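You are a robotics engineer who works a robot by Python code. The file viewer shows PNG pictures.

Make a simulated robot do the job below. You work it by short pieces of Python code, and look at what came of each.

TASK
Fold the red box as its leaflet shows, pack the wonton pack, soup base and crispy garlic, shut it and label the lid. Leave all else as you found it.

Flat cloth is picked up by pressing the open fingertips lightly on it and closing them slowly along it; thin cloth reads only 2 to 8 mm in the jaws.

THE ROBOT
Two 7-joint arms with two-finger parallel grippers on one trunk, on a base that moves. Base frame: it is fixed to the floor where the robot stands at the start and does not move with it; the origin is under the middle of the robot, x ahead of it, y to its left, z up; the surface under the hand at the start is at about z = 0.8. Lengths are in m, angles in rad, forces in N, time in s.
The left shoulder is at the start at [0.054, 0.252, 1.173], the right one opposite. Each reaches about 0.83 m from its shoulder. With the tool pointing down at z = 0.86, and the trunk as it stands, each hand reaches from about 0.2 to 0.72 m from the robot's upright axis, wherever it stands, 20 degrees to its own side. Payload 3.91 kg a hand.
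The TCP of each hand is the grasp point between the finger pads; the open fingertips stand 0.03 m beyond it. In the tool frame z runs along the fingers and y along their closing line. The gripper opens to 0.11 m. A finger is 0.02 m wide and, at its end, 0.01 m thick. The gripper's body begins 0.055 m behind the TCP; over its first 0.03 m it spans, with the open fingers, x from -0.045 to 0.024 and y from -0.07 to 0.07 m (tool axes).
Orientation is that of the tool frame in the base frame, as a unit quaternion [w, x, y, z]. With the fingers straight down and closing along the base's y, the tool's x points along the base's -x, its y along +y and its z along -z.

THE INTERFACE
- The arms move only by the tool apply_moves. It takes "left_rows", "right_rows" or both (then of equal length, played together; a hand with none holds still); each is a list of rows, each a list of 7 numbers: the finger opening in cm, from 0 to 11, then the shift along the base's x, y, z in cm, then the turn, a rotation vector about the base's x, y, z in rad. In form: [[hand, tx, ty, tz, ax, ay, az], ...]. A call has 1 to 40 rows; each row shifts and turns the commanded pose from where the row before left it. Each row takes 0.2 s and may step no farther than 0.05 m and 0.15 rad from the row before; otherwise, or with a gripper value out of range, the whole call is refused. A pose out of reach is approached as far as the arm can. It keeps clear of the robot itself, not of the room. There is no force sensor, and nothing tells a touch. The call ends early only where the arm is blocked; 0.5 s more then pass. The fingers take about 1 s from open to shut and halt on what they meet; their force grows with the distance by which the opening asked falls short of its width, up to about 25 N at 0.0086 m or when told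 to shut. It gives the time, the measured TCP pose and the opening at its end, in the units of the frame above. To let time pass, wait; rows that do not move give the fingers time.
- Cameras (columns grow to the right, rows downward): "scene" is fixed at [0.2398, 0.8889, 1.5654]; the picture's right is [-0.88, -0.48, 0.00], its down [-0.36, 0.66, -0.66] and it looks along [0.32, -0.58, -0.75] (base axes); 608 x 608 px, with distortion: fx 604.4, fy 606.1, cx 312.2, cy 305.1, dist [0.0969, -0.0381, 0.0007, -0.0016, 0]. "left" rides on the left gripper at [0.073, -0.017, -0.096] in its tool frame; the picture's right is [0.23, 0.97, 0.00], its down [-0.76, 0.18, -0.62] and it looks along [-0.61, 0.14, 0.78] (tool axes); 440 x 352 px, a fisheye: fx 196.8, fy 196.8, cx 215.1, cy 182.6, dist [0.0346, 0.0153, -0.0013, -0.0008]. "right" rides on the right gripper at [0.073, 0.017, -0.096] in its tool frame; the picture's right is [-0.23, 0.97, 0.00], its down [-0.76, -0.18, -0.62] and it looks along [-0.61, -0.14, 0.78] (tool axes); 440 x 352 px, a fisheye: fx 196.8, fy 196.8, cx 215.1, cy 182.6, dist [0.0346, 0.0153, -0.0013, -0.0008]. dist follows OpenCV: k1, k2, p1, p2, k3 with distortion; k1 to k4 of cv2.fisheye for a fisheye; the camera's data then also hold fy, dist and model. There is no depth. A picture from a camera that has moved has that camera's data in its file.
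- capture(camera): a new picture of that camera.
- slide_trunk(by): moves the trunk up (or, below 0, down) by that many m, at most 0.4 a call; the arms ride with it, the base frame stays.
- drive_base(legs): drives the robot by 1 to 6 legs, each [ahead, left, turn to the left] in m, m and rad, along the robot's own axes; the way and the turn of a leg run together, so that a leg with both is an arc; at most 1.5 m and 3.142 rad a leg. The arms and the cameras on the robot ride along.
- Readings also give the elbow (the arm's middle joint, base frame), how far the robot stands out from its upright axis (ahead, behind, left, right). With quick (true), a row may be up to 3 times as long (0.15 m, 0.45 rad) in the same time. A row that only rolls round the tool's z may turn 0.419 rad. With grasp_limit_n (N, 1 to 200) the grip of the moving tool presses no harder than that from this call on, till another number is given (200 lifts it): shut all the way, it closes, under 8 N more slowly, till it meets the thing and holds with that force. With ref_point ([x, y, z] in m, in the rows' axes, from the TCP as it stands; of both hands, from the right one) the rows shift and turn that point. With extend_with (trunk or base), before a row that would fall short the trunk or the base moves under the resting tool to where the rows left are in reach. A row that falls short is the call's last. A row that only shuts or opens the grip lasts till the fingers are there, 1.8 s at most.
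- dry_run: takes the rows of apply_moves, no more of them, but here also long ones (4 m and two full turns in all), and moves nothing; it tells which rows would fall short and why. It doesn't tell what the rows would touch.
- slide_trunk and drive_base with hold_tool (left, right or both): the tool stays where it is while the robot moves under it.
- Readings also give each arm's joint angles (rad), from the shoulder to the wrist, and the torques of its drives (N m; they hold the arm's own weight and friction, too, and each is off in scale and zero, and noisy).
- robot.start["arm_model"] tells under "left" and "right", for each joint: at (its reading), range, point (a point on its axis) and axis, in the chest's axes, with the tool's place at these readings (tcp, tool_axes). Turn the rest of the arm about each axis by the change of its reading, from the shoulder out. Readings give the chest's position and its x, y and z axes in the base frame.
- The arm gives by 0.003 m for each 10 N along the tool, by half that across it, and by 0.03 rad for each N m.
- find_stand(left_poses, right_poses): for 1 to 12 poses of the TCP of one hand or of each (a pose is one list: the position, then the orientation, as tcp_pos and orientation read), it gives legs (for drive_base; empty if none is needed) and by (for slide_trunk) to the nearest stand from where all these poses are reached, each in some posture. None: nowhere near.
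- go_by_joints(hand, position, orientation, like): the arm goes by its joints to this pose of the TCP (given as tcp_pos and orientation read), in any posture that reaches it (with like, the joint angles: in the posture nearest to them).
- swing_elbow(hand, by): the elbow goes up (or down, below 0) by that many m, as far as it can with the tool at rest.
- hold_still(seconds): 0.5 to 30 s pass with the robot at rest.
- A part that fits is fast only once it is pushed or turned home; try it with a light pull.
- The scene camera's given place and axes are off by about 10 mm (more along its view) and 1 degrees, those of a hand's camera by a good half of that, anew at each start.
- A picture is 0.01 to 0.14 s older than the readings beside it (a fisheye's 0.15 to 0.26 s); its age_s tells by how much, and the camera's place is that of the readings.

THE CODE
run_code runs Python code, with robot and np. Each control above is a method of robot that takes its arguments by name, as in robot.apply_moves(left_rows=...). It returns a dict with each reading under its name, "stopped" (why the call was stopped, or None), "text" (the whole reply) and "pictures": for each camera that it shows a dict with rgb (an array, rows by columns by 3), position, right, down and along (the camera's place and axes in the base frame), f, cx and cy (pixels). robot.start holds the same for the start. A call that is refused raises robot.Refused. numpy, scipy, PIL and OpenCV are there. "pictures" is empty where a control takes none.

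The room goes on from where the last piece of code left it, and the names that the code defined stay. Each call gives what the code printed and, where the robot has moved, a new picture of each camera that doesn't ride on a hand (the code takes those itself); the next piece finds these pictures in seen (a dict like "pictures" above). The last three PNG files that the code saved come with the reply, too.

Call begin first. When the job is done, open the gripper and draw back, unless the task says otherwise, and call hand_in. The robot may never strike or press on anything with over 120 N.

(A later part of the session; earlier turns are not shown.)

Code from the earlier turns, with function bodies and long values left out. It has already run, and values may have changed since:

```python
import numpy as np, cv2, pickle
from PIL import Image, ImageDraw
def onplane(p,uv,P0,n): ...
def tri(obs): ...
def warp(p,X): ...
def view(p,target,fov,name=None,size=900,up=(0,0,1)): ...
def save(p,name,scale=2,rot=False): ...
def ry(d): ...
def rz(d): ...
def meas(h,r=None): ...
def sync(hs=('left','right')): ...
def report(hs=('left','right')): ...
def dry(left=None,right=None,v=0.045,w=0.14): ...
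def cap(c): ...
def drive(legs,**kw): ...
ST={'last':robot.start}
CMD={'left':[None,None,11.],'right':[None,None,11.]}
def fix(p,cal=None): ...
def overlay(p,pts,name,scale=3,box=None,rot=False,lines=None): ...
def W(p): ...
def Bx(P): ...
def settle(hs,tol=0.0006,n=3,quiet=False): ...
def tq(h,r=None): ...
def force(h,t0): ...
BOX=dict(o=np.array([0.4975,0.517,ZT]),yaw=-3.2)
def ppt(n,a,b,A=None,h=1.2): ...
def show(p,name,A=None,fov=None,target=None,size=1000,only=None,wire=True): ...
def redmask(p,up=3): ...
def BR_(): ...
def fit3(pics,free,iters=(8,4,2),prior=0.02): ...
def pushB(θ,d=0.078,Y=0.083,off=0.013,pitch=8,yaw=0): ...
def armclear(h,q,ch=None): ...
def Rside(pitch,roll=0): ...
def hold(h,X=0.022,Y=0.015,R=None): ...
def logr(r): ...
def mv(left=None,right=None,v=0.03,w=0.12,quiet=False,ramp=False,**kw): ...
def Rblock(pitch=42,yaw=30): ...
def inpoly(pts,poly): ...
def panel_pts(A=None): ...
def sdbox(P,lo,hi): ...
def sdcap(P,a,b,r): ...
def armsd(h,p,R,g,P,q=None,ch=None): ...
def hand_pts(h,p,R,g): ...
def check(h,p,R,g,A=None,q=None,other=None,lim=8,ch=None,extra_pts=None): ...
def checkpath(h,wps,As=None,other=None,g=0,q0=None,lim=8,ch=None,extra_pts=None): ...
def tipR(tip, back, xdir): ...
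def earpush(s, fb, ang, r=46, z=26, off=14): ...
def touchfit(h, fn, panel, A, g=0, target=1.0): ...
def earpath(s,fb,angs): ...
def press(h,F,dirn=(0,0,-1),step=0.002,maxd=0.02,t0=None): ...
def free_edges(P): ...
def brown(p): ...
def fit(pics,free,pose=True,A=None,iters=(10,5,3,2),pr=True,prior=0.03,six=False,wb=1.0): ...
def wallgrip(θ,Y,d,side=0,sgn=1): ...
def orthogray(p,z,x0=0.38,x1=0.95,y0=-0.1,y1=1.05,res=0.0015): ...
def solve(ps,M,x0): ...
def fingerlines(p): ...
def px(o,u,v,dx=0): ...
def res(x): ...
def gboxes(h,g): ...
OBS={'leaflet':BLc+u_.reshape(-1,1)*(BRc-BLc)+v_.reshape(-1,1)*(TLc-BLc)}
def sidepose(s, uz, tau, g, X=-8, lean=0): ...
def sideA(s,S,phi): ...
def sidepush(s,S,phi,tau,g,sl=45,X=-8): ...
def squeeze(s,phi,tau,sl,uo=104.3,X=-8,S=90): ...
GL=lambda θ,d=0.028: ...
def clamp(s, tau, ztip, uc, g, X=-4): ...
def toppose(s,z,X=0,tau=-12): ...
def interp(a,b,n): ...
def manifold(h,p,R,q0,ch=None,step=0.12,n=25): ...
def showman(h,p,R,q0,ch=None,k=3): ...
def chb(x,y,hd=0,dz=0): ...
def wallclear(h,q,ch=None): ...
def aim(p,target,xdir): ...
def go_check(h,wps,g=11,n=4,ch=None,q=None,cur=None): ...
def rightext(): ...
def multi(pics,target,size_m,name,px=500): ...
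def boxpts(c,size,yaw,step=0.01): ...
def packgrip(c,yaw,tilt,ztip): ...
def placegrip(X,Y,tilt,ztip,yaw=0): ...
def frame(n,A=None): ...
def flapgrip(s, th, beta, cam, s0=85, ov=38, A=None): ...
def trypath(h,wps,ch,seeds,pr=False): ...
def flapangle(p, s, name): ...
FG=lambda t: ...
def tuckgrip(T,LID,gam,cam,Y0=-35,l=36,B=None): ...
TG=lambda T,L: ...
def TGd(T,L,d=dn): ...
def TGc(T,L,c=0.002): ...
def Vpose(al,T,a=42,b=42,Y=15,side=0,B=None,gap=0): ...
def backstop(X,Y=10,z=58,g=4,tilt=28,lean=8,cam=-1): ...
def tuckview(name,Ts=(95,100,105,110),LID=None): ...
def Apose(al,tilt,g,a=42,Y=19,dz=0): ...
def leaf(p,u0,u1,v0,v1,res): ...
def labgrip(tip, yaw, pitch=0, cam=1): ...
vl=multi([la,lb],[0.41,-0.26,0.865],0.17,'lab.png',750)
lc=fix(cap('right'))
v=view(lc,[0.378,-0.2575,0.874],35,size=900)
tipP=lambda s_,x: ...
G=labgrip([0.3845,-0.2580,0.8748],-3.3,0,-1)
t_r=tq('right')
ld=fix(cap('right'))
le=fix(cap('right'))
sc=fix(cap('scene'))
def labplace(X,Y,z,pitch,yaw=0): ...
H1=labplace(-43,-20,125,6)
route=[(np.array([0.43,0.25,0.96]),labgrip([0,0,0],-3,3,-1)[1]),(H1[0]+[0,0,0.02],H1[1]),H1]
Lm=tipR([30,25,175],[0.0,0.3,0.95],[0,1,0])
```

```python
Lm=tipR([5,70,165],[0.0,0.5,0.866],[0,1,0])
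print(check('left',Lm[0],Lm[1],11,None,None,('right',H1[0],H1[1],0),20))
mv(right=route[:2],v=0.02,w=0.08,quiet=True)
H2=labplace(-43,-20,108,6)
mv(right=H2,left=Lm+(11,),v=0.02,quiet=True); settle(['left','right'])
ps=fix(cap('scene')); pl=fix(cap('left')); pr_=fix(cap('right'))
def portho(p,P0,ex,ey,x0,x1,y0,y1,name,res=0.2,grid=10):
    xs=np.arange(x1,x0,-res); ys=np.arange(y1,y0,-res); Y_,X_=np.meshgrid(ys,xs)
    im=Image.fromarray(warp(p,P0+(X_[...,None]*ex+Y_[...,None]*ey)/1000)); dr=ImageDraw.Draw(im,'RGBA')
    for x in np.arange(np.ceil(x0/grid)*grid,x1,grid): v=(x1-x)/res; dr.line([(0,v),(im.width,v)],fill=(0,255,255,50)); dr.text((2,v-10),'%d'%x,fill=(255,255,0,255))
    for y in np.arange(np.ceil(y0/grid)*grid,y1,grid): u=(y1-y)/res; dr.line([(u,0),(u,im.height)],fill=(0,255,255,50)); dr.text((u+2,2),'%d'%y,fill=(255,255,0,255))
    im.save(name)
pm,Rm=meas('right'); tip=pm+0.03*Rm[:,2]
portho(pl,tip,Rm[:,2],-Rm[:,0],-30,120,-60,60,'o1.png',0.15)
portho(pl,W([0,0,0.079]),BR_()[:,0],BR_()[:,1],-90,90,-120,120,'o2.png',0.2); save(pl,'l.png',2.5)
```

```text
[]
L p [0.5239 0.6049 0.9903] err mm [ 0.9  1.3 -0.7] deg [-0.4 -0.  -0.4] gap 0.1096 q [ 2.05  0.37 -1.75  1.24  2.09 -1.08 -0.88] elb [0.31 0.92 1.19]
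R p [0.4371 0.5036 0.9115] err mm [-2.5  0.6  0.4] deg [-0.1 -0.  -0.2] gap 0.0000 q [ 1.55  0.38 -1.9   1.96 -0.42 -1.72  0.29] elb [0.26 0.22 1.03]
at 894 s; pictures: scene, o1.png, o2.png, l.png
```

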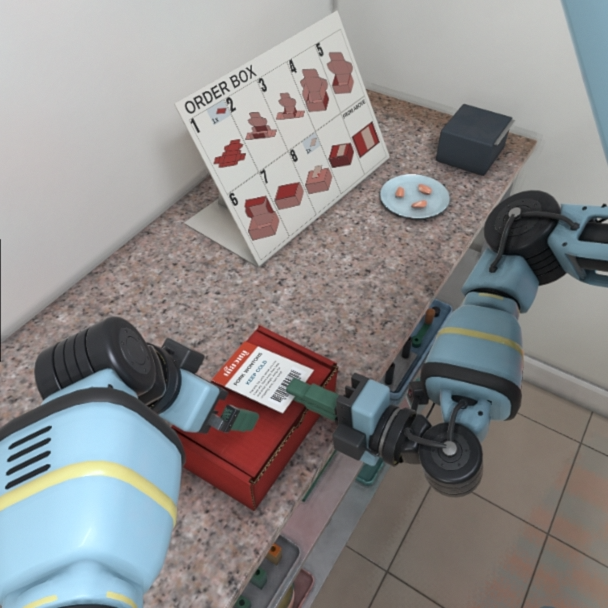

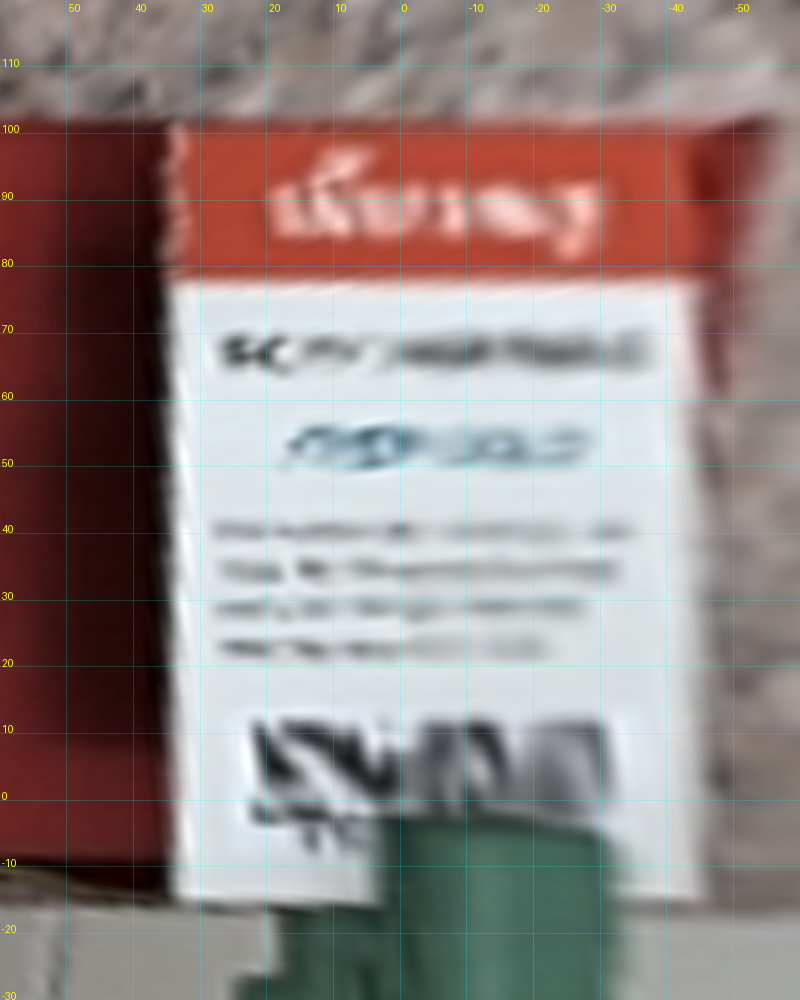

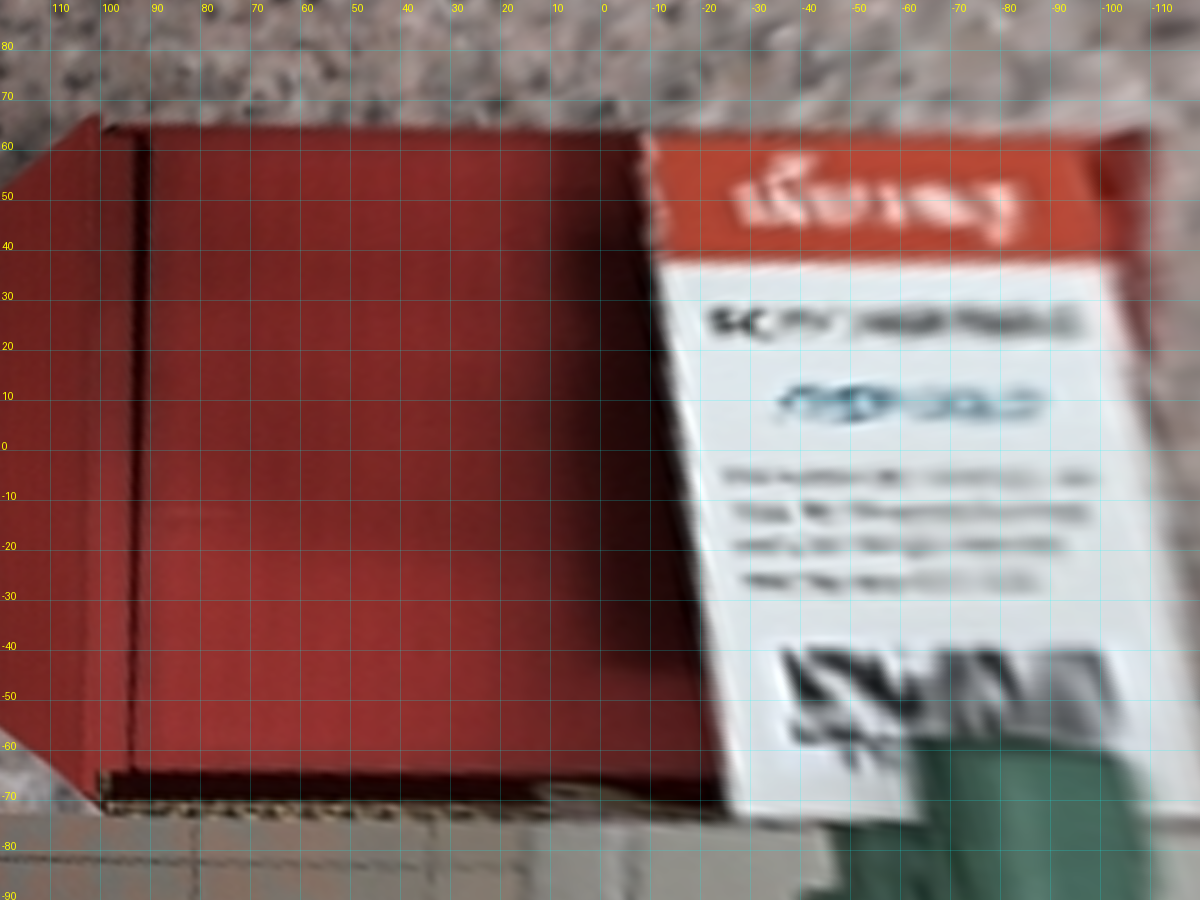

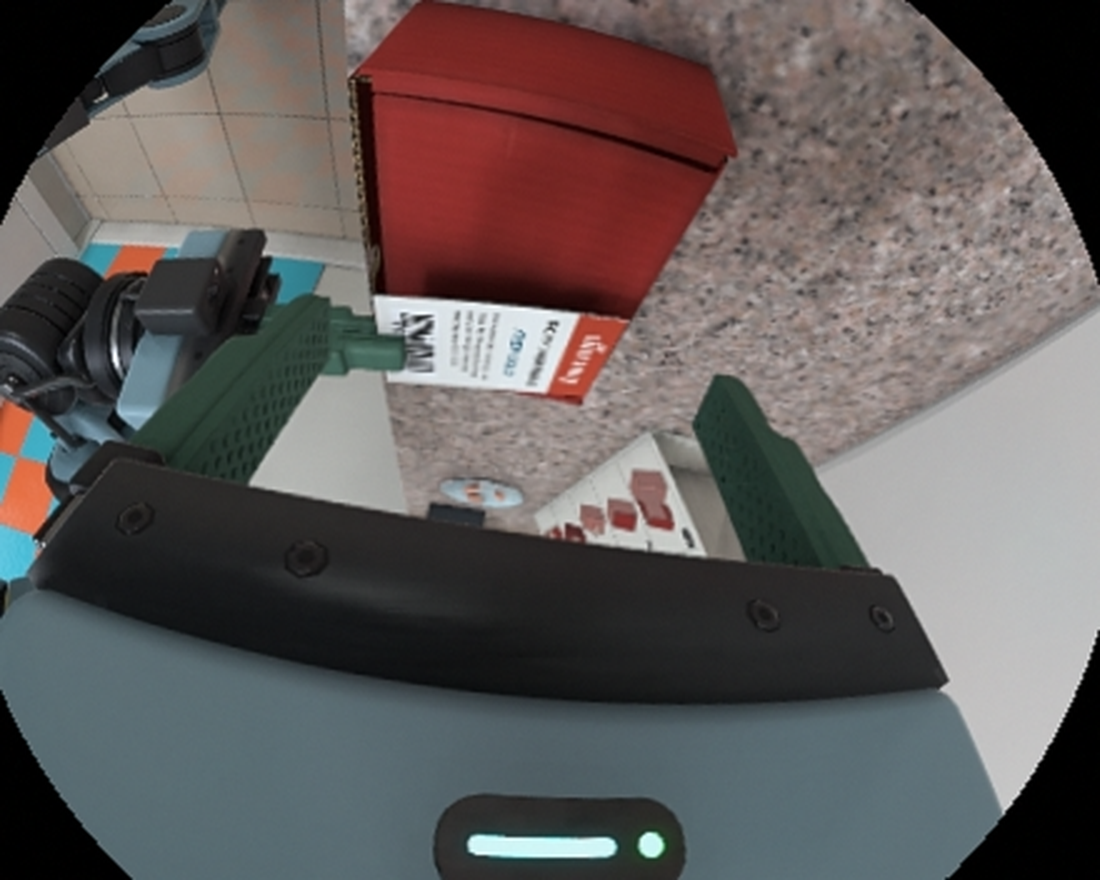

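```python
def Lp(X,Y,z,g,lean=20): 
    t=np.radians(lean); p,R=tipR([X,Y,z],[-np.sin(t),0,np.cos(t)],[-1,0,0]); return p,R,g
Lo=Lp(75,-25,150,10,12)
H3=labplace(-42.5,-20,96,6)
cur=CMD['left'][:2]; Lw=(Lo[0]+[0,0.03,0.02],Lo[1])
checkpath('left',interp(cur,Lw,4)+[Lo,Lp(60,-20,84,4)],other=('right',H3[0],H3[1],0),g=10,lim=15)
print(check('right',H3[0],H3[1],0,None,None,None,12))
mv(left=[Lw,Lo],v=0.02,w=0.1,quiet=True); mv(right=H3,v=0.005,quiet=True); settle(['left','right'])
pl=fix(cap('left')); ps=fix(cap('scene')); pr_=fix(cap('right')); print('cam',(Bx(pl['position'])*1000).round(0))
pm,Rm=meas('right'); tip=pm+0.03*Rm[:,2]; print('tip',(Bx(tip)*1000).round(1))
portho(pl,tip,Rm[:,2],-Rm[:,0],-30,120,-60,60,'o1.png',0.15)
portho(pl,W([0,0,0.079]),BR_()[:,0],BR_()[:,1],-90,90,-120,120,'o2.png',0.2); view(pr_,W([0,-0.02,0.085]),50,'r.png')
```

```text
0 q [ 2.   0.3 -1.7  1.2  1.8 -1.1 -0.3] m 0.72  []
1 q [ 2.   0.2 -1.6  1.2  1.6 -1.2  0.2] m 0.61  []
2 q [ 2.   0.  -1.6  1.   1.5 -1.3  0.5] m 0.45  []
3 q [ 2.  -0.2 -1.6  0.5  1.4 -1.4  0.7] m 0.18  []
4 q [ 2.  -0.4 -1.6  0.4  1.4 -1.4  0.7] m 0.05 ERR 0.006 []
5 q [ 1.8 -0.2 -1.6  0.8  1.2 -1.3  1. ] m 0.25  ['B/tip+ 6', 'B/tip- 6', 'LID/tip+ 2', 'LID/tip- 2']
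['F/fin+ 10']
TEXT: ["left hand out of reach, approached as far as the arm can: row 17 (row 17: the arm would meet the robot's body; short by 0.015 m and 0.0 rad)"]
settle: too far left [-0.00048413 -0.02900392 -0.01645557] [-0.00247316  0.00111489  0.00751705]
cam [-15.  -7. 275.]
tip [-44.1 -21.   97.4]
at 899 s; pictures: scene, o1.png, o2.png, r.png
```

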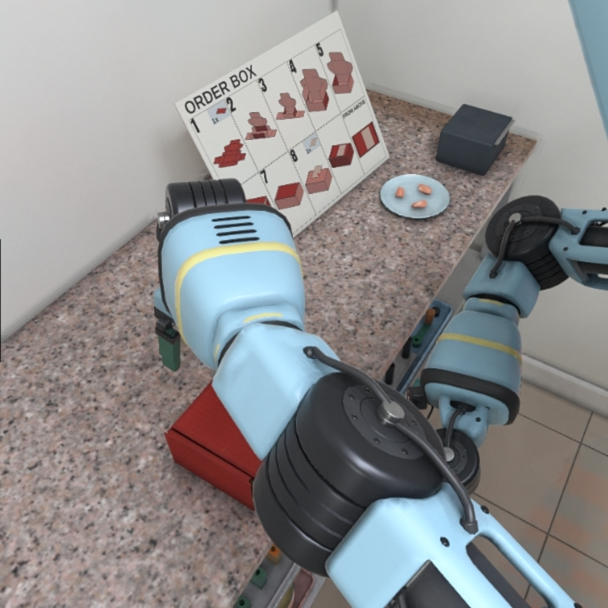

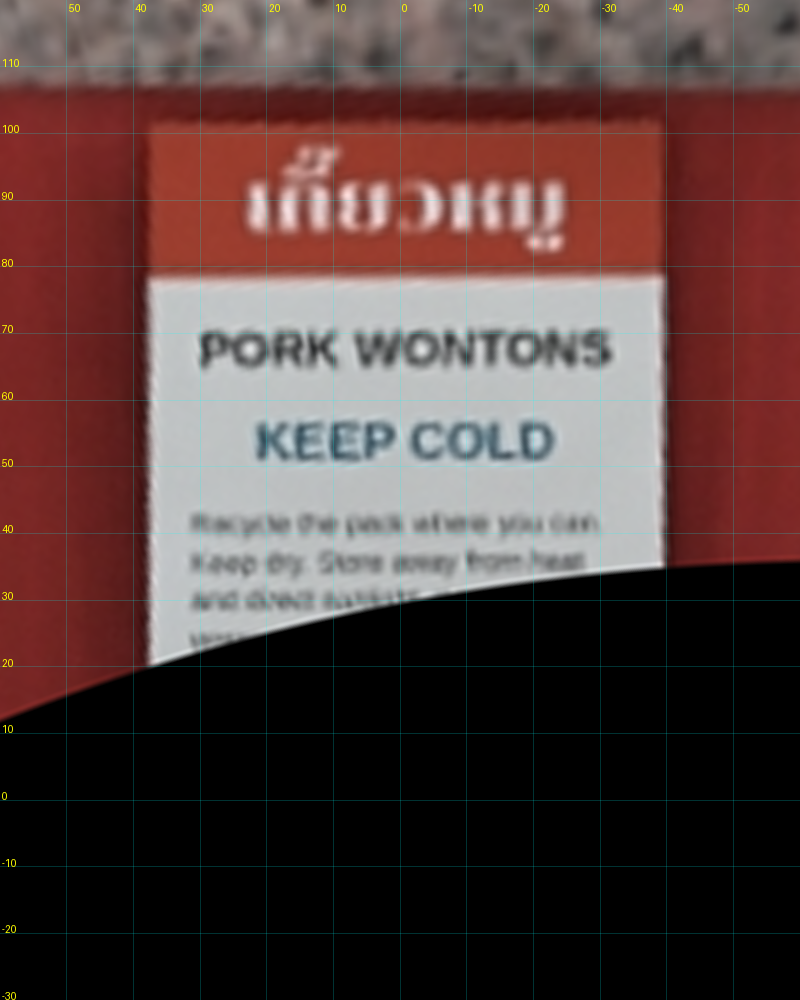

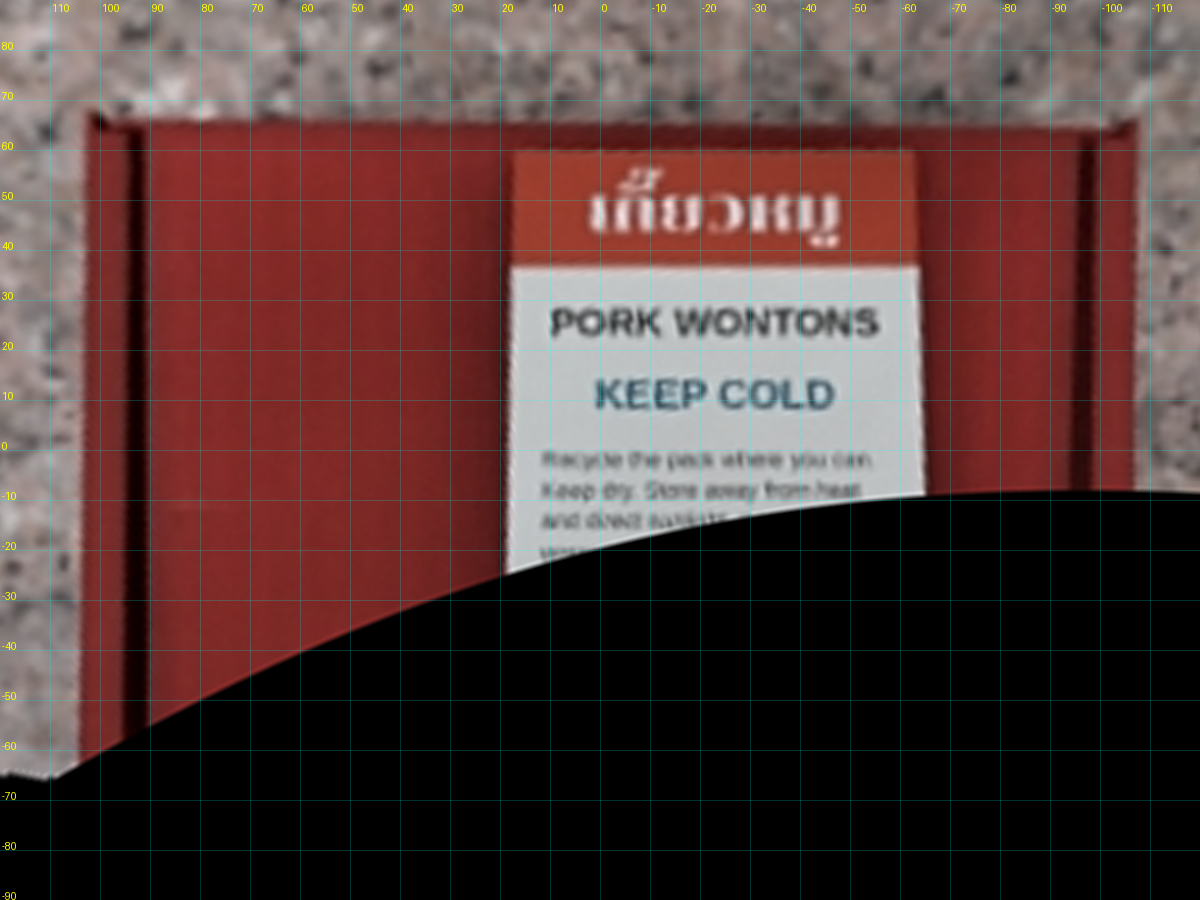

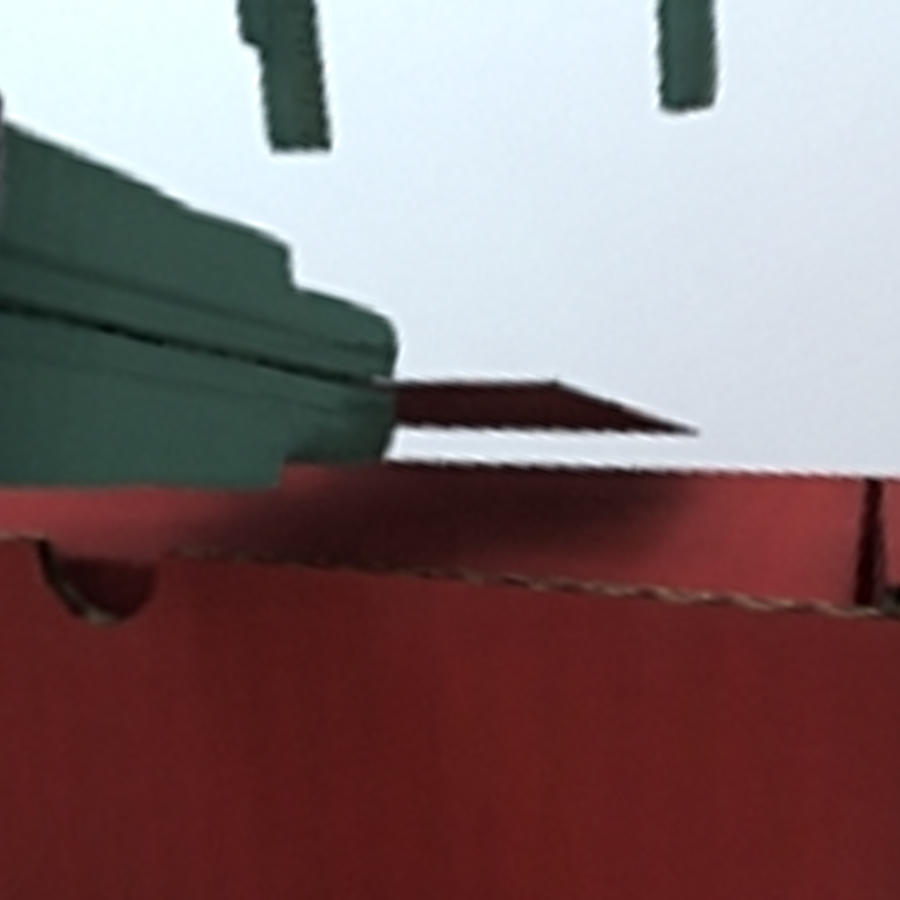

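```python
sync(['left']); report()
for lean in (20,30):
    print(lean); dry(left=[Lp(58,-12,130,4,lean),Lp(60,-20,84,4,lean)]); print(check('left',*Lp(60,-20,84,4,lean),None,None,('right',H3[0],H3[1],0),20))
```

```text
L p [0.5812 0.5193 0.9958] err mm [0. 0. 0.] deg [0. 0. 0.] gap 0.0997 q [ 2.13 -0.26 -2.1   0.54  2.   -1.27  0.71] elb [0.3  0.71 1.21]
R p [0.4385 0.5022 0.9005] err mm [-1.6 -0.8  1.4] deg [-0.1 -0.  -0.2] gap 0.0000 q [ 1.52  0.38 -1.91  1.92 -0.44 -1.7   0.31] elb [0.26 0.22 1.03]
20
every row is in reach
['B/tip+ 6', 'B/tip- 6', 'LID/tip+ 2', 'LID/tip- 2', 'OTHER/cam 37']
30
every row is in reach
['B/tip+ 6', 'B/tip- 6', 'LID/tip+ 1', 'LID/tip- 1', 'OTHER/cam 16', 'OTHER/brk 30']
at 899 s; pictures: scene
```

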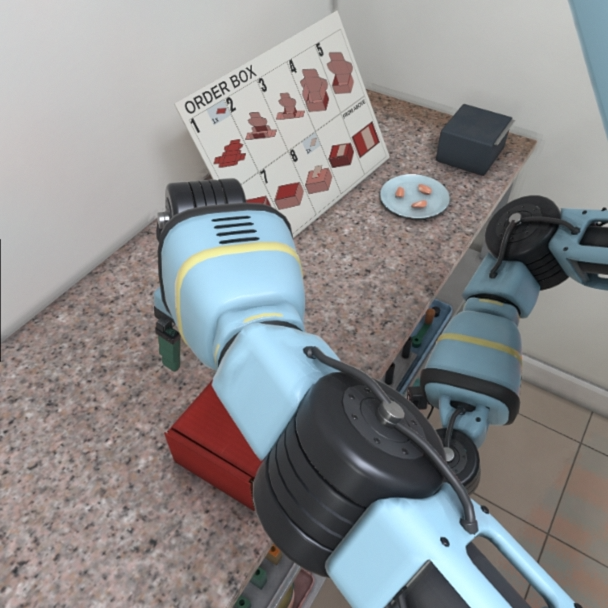

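```python
mv(left=[Lp(58,-12,130,4,20),Lp(59,-21.5,104,4,20)],v=0.012,quiet=True); settle('left')
H4=labplace(-43.3,-21,93.0,6,-0.3)
mv(right=H4,v=0.002,quiet=True); settle('right',tol=0.0004)
def labviews(n1,n2):
    pr_=fix(cap('right')); pl=fix(cap('left')); pm,Rm=meas('right'); print('right tip',(Bx(pm+0.03*Rm[:,2])*1000).round(1))
    view(pr_,W([0.0,-0.02,0.085]),36,n1); portho(pl,W([0,0,0.080]),BR_()[:,0],BR_()[:,1],-80,80,-120,120,n2,0.2); return pr_,pl
pr_,pl=labviews('r.png','o2.png')
```

```text
L p [0.5609 0.4957 0.9322] err mm [-0.   0.8  0. ] deg [-0.5 -0.2 -0.1] gap 0.0402 q [ 2.08 -0.2  -2.07  0.85  1.7  -1.06  1.04] elb [0.31 0.73 1.19]
R p [0.4385 0.5044 0.8956] err mm [-0.8  2.2 -0.5] deg [-0.1 -0.1  0.3] gap 0.0000 q [ 1.53  0.37 -1.92  1.91 -0.44 -1.7   0.32] elb [0.26 0.22 1.02]
right tip [-44.2 -18.7  92.5]
at 906 s; pictures: scene, r.png, o2.png
```

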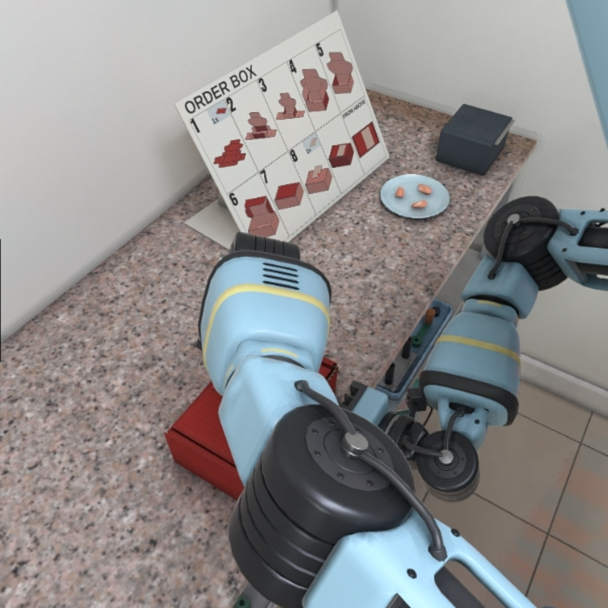

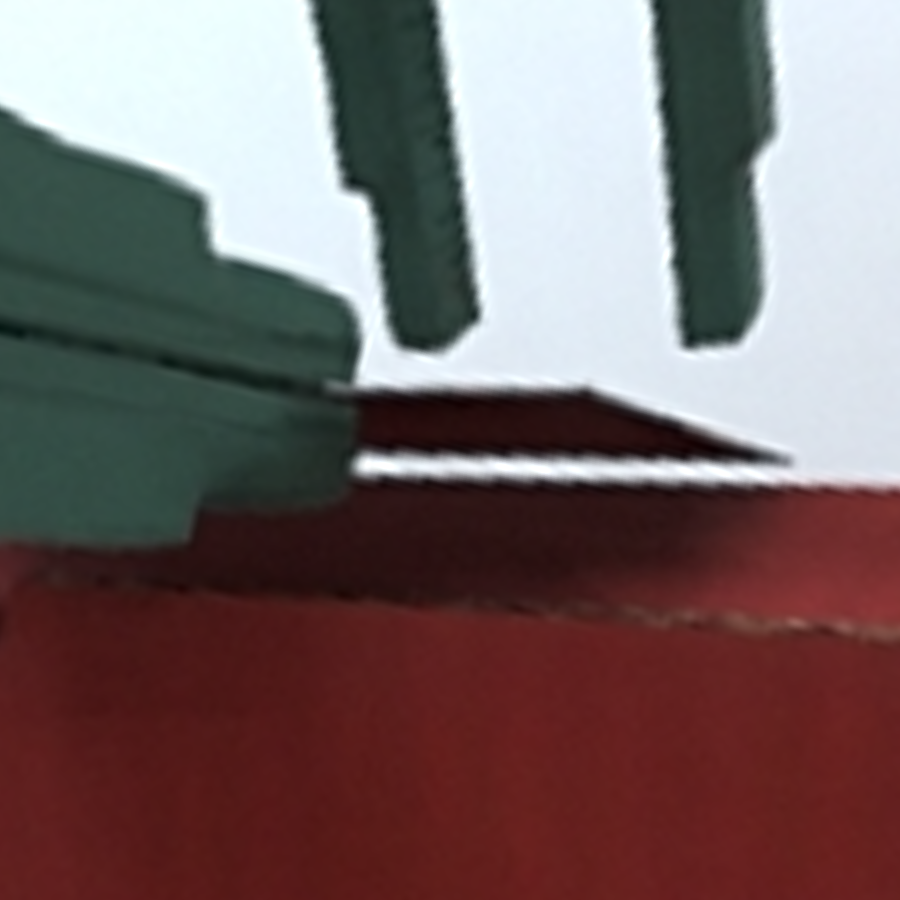

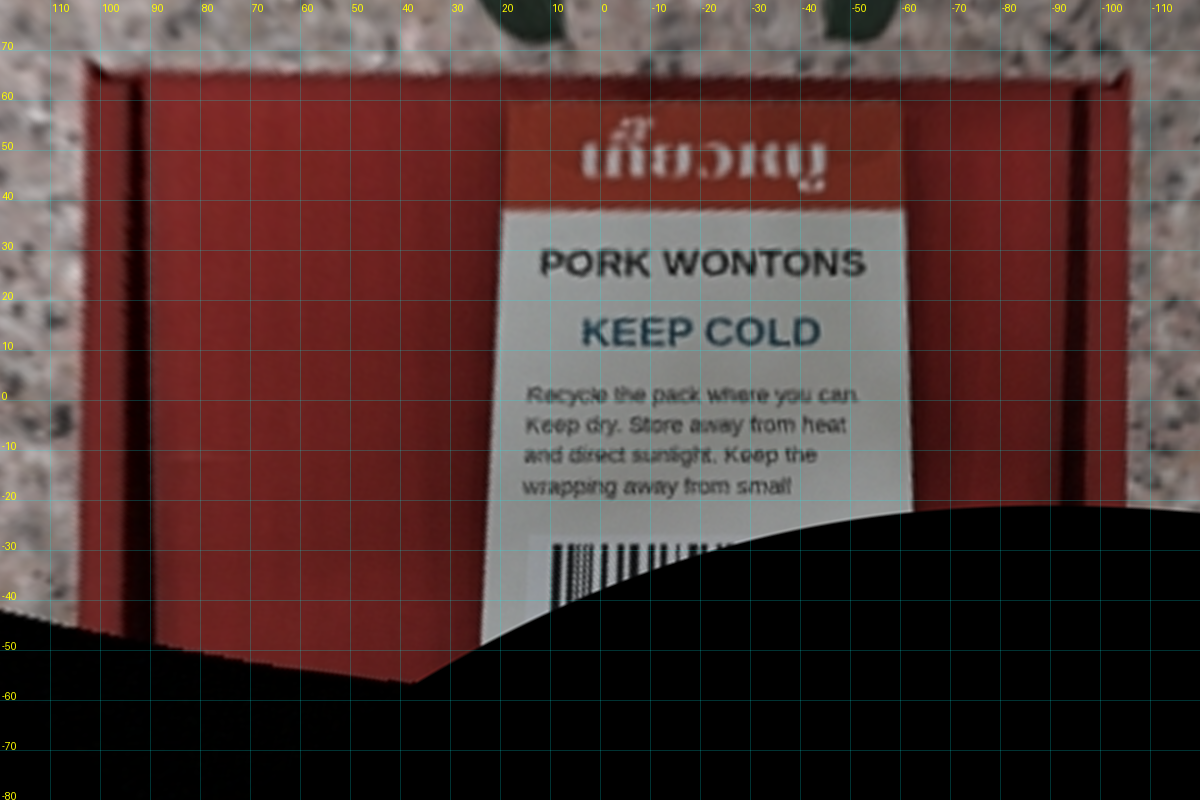

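```python
H5=labplace(-42.5,-21.5,92.0,7.5,-0.5)
mv(right=H5,v=0.002,w=0.01,quiet=True); mv(right=(None,None,0,2))
pr_,pl=labviews('r.png','o2.png')
```

```text
R p [0.4399 0.503  0.8962] err mm [-0.2  1.3  0.3] deg [ 0.  -0.1 -0.2] gap 0.0000 q [ 1.53  0.37 -1.91  1.91 -0.41 -1.7   0.31] elb [0.26 0.23 1.02]
right tip [-42.8 -20.4  92.3]
at 907 s; pictures: scene, r.png, o2.png
```

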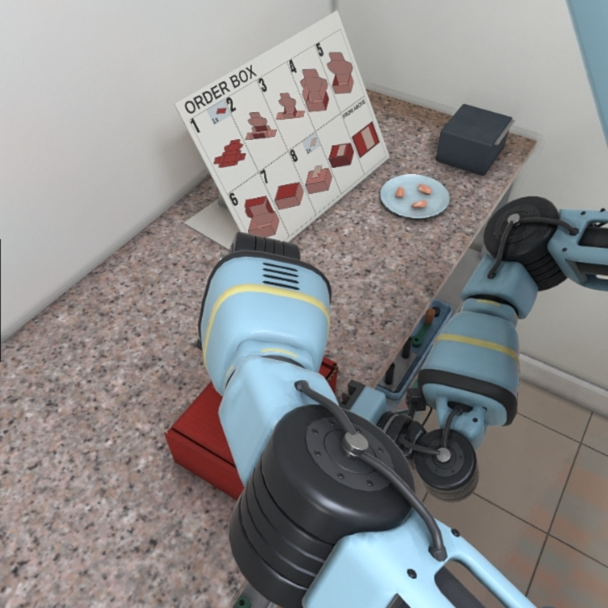

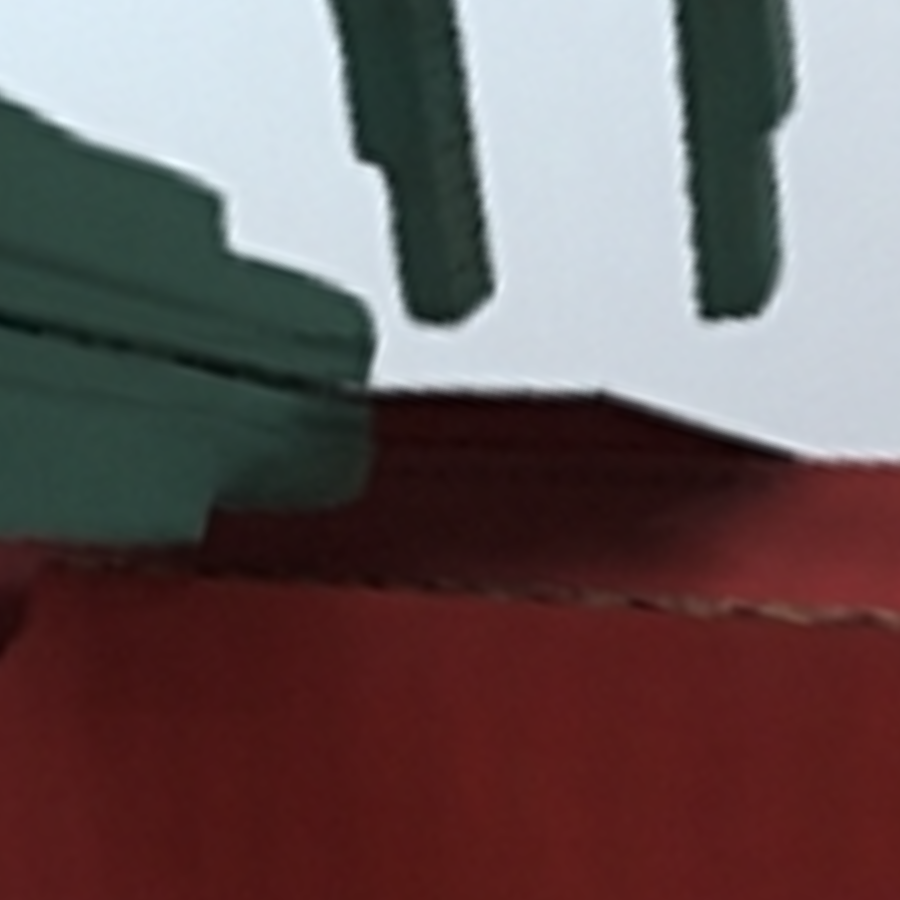

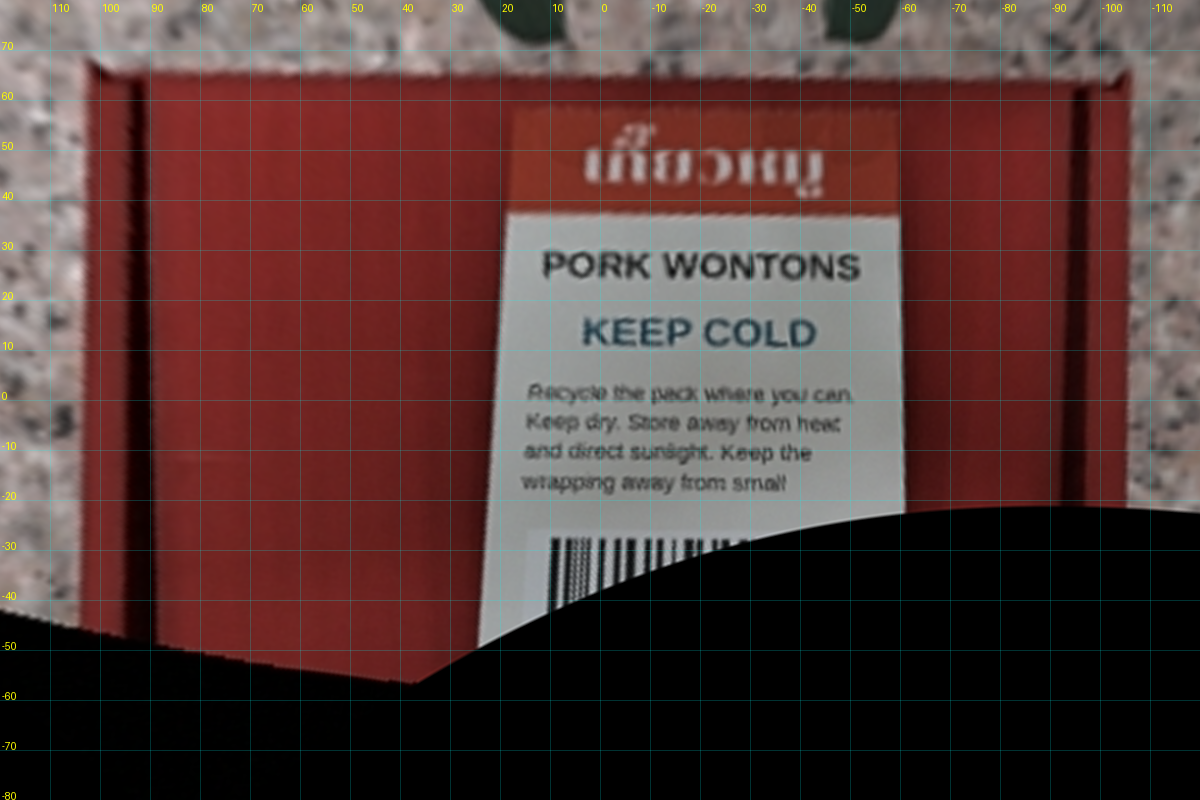

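```python
import inspect
print(CMD)
print(meas('left'),meas('right'))
labviews('r.png','o2.png')
```

```text
{'left': [array([0.56091332, 0.49488301, 0.93219078]), array([[-0.93829379,  0.05454356,  0.34151101],
       [ 0.05125418,  0.99851139, -0.018655  ],
       [-0.34202014,  0.        , -0.93969262]]), 4.0], 'right': [array([0.44012596, 0.50174094, 0.89591579]), array([[-0.06325503, -0.1302648 ,  0.98945939],
       [-0.9979974 ,  0.00825644, -0.06271387],
       [ 0.        , -0.99144486, -0.13052619]]), 0.0]}
(array([0.5608, 0.4957, 0.932 ]), array([[-0.93727155,  0.05595424,  0.34408017],
       [ 0.05035241,  0.99841348, -0.02520222],
       [-0.34494445, -0.00629605, -0.93860198]])) (array([0.4399, 0.503 , 0.8962]), array([[-0.0671352 , -0.1284721 ,  0.98943812],
       [-0.99774367,  0.00930625, -0.06649039],
       [-0.0006658 , -0.99166946, -0.128807  ]]))
right tip [-42.8 -20.4  92.3]
at 907 s; pictures: r.png, o2.png
```

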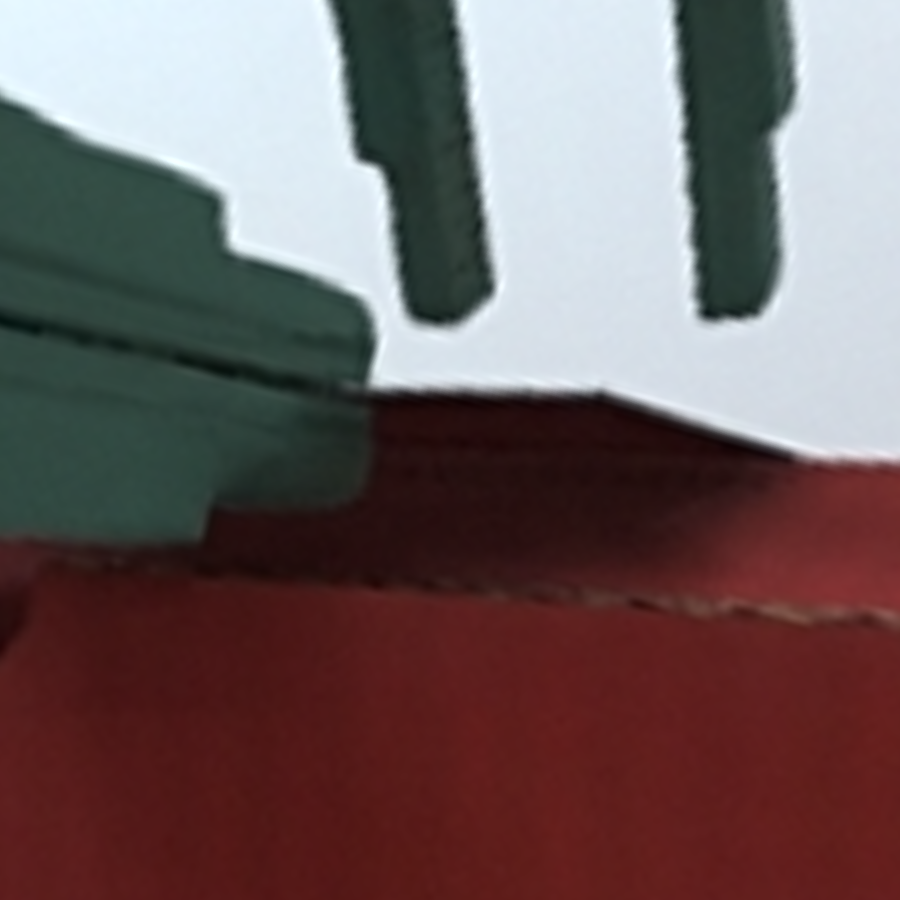

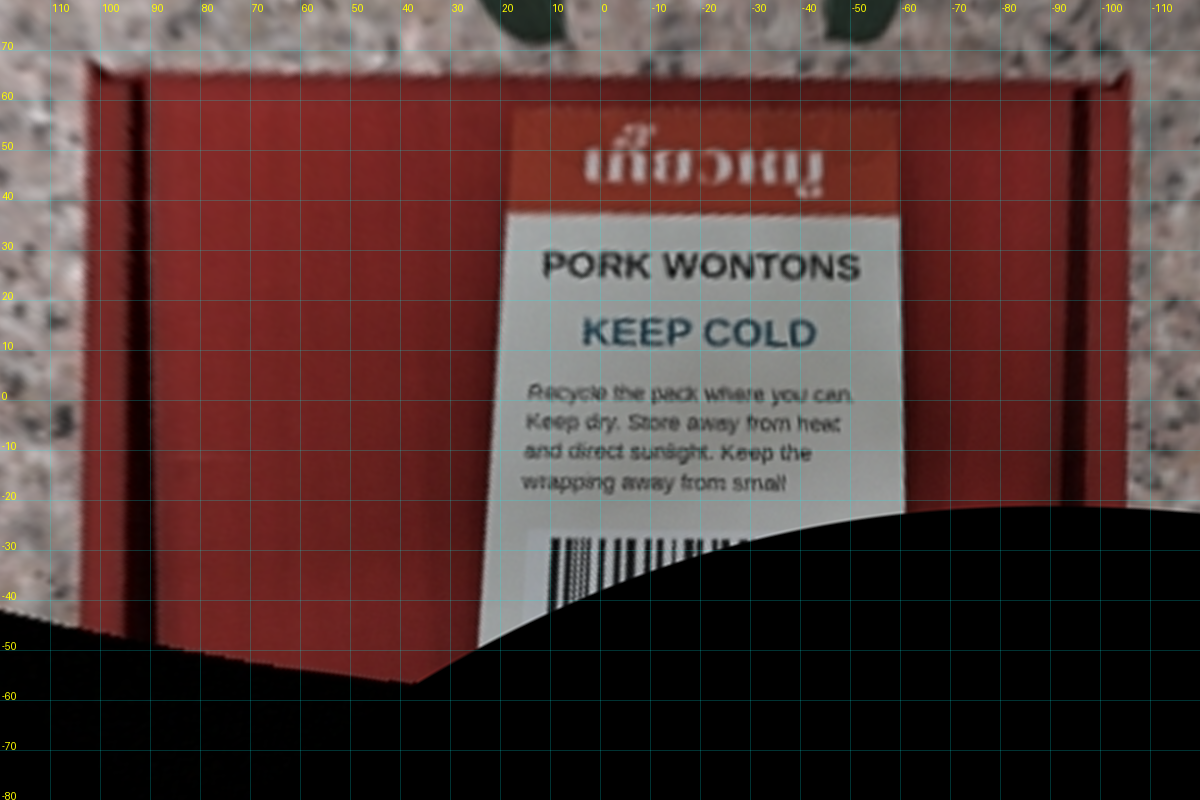

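```python
mv(left=Lp(60,-21,90,4,20),v=0.008,quiet=True); settle('left',quiet=True)
mv(left=Lp(60,-21,87,4,20),v=0.002,quiet=True)
t0=tq('left'); t0r=tq('right')
def ltip():
    pm,Rm=meas('left'); return (Bx(pm+0.03*Rm[:,2])*1000).round(1)
def rtip():
    pm,Rm=meas('right'); return (Bx(pm+0.03*Rm[:,2])*1000).round(1)
print(ltip())
for z in (86,85,84,83):
    mv(left=Lp(60,-21,z,4,20),v=0.002,quiet=True)
    print(z,ltip(),force('left',t0).round(1),rtip(),force('right',t0r).round(1))
labviews('r.png','o2.png')
```

```text
[ 59.9 -20.1  86.3]
86 [ 59.3 -20.   85.1] [-1.5  1.6  1.3] [-42.8 -20.4  92.5] [ 1.   0.6 -0.7]
85 [ 59.7 -20.3  85. ] [-2.   2.5  3.6] [-42.8 -20.4  92.6] [-0.3 -0.8  0.6]
84 [ 59.8 -20.4  84.9] [1.3 1.  4.6] [-42.8 -20.4  92.5] [ 0.6 -0.3 -0.2]
83 [ 59.8 -20.4  84.8] [2.1 0.6 3.6] [-42.9 -20.4  92.4] [-0.9 -2.   1.1]
right tip [-42.9 -20.4  92.4]
at 912 s; pictures: scene, r.png, o2.png
```

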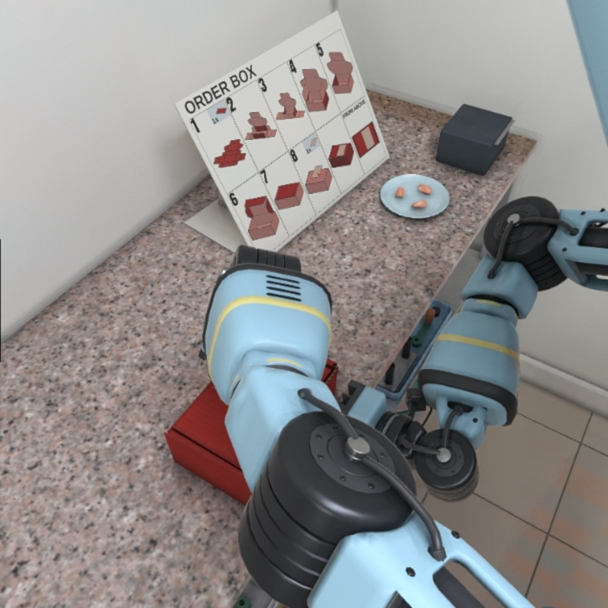

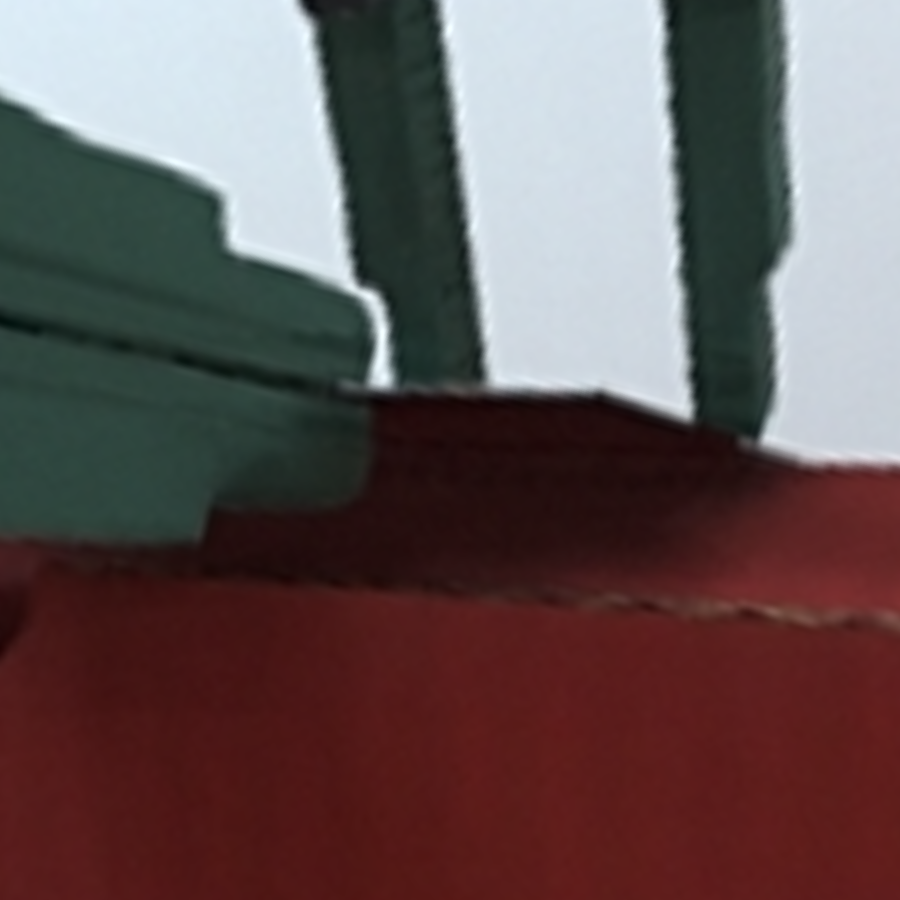

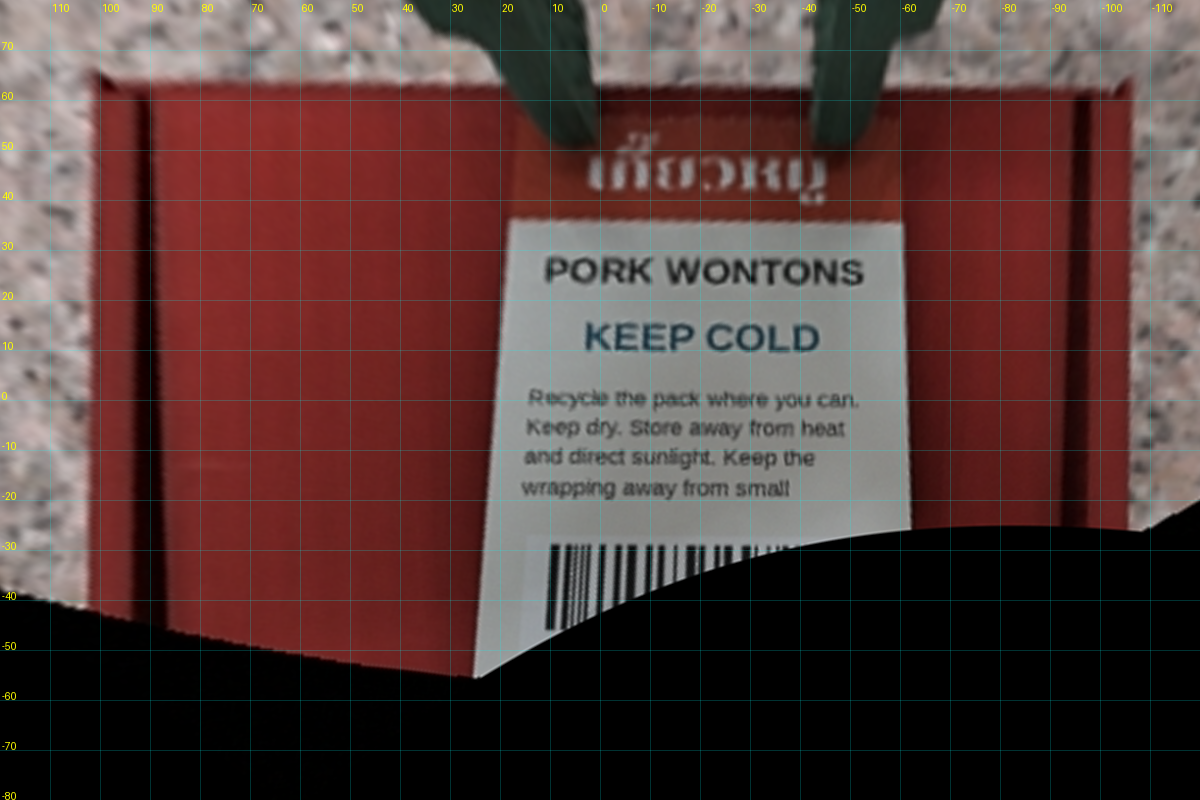

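```python
H=labplace(-42.5,-21.5,95.0,7.5,-0.5); print(H)
mv(right=[(H[0],H[1],0.6,1),(H[0],H[1],0.6,3)],quiet=True)
print(ltip(),force('left',t0).round(1),rtip(),force('right',t0r).round(1), ST['last'].get('right_opening'))
labviews('r.png','o2.png')
```

```text
(array([0.44012596, 0.50174094, 0.89891579]), array([[-0.06325503, -0.1302648 ,  0.98945939],
       [-0.9979974 ,  0.00825644, -0.06271387],
       [ 0.        , -0.99144486, -0.13052619]]))
[ 58.6 -21.4  84.5] [0.9 1.  5. ] [-44.6 -19.5  93.2] [ 1.   0.3 -1. ] None
right tip [-44.6 -19.5  93.2]
at 913 s; pictures: scene, r.png, o2.png
```

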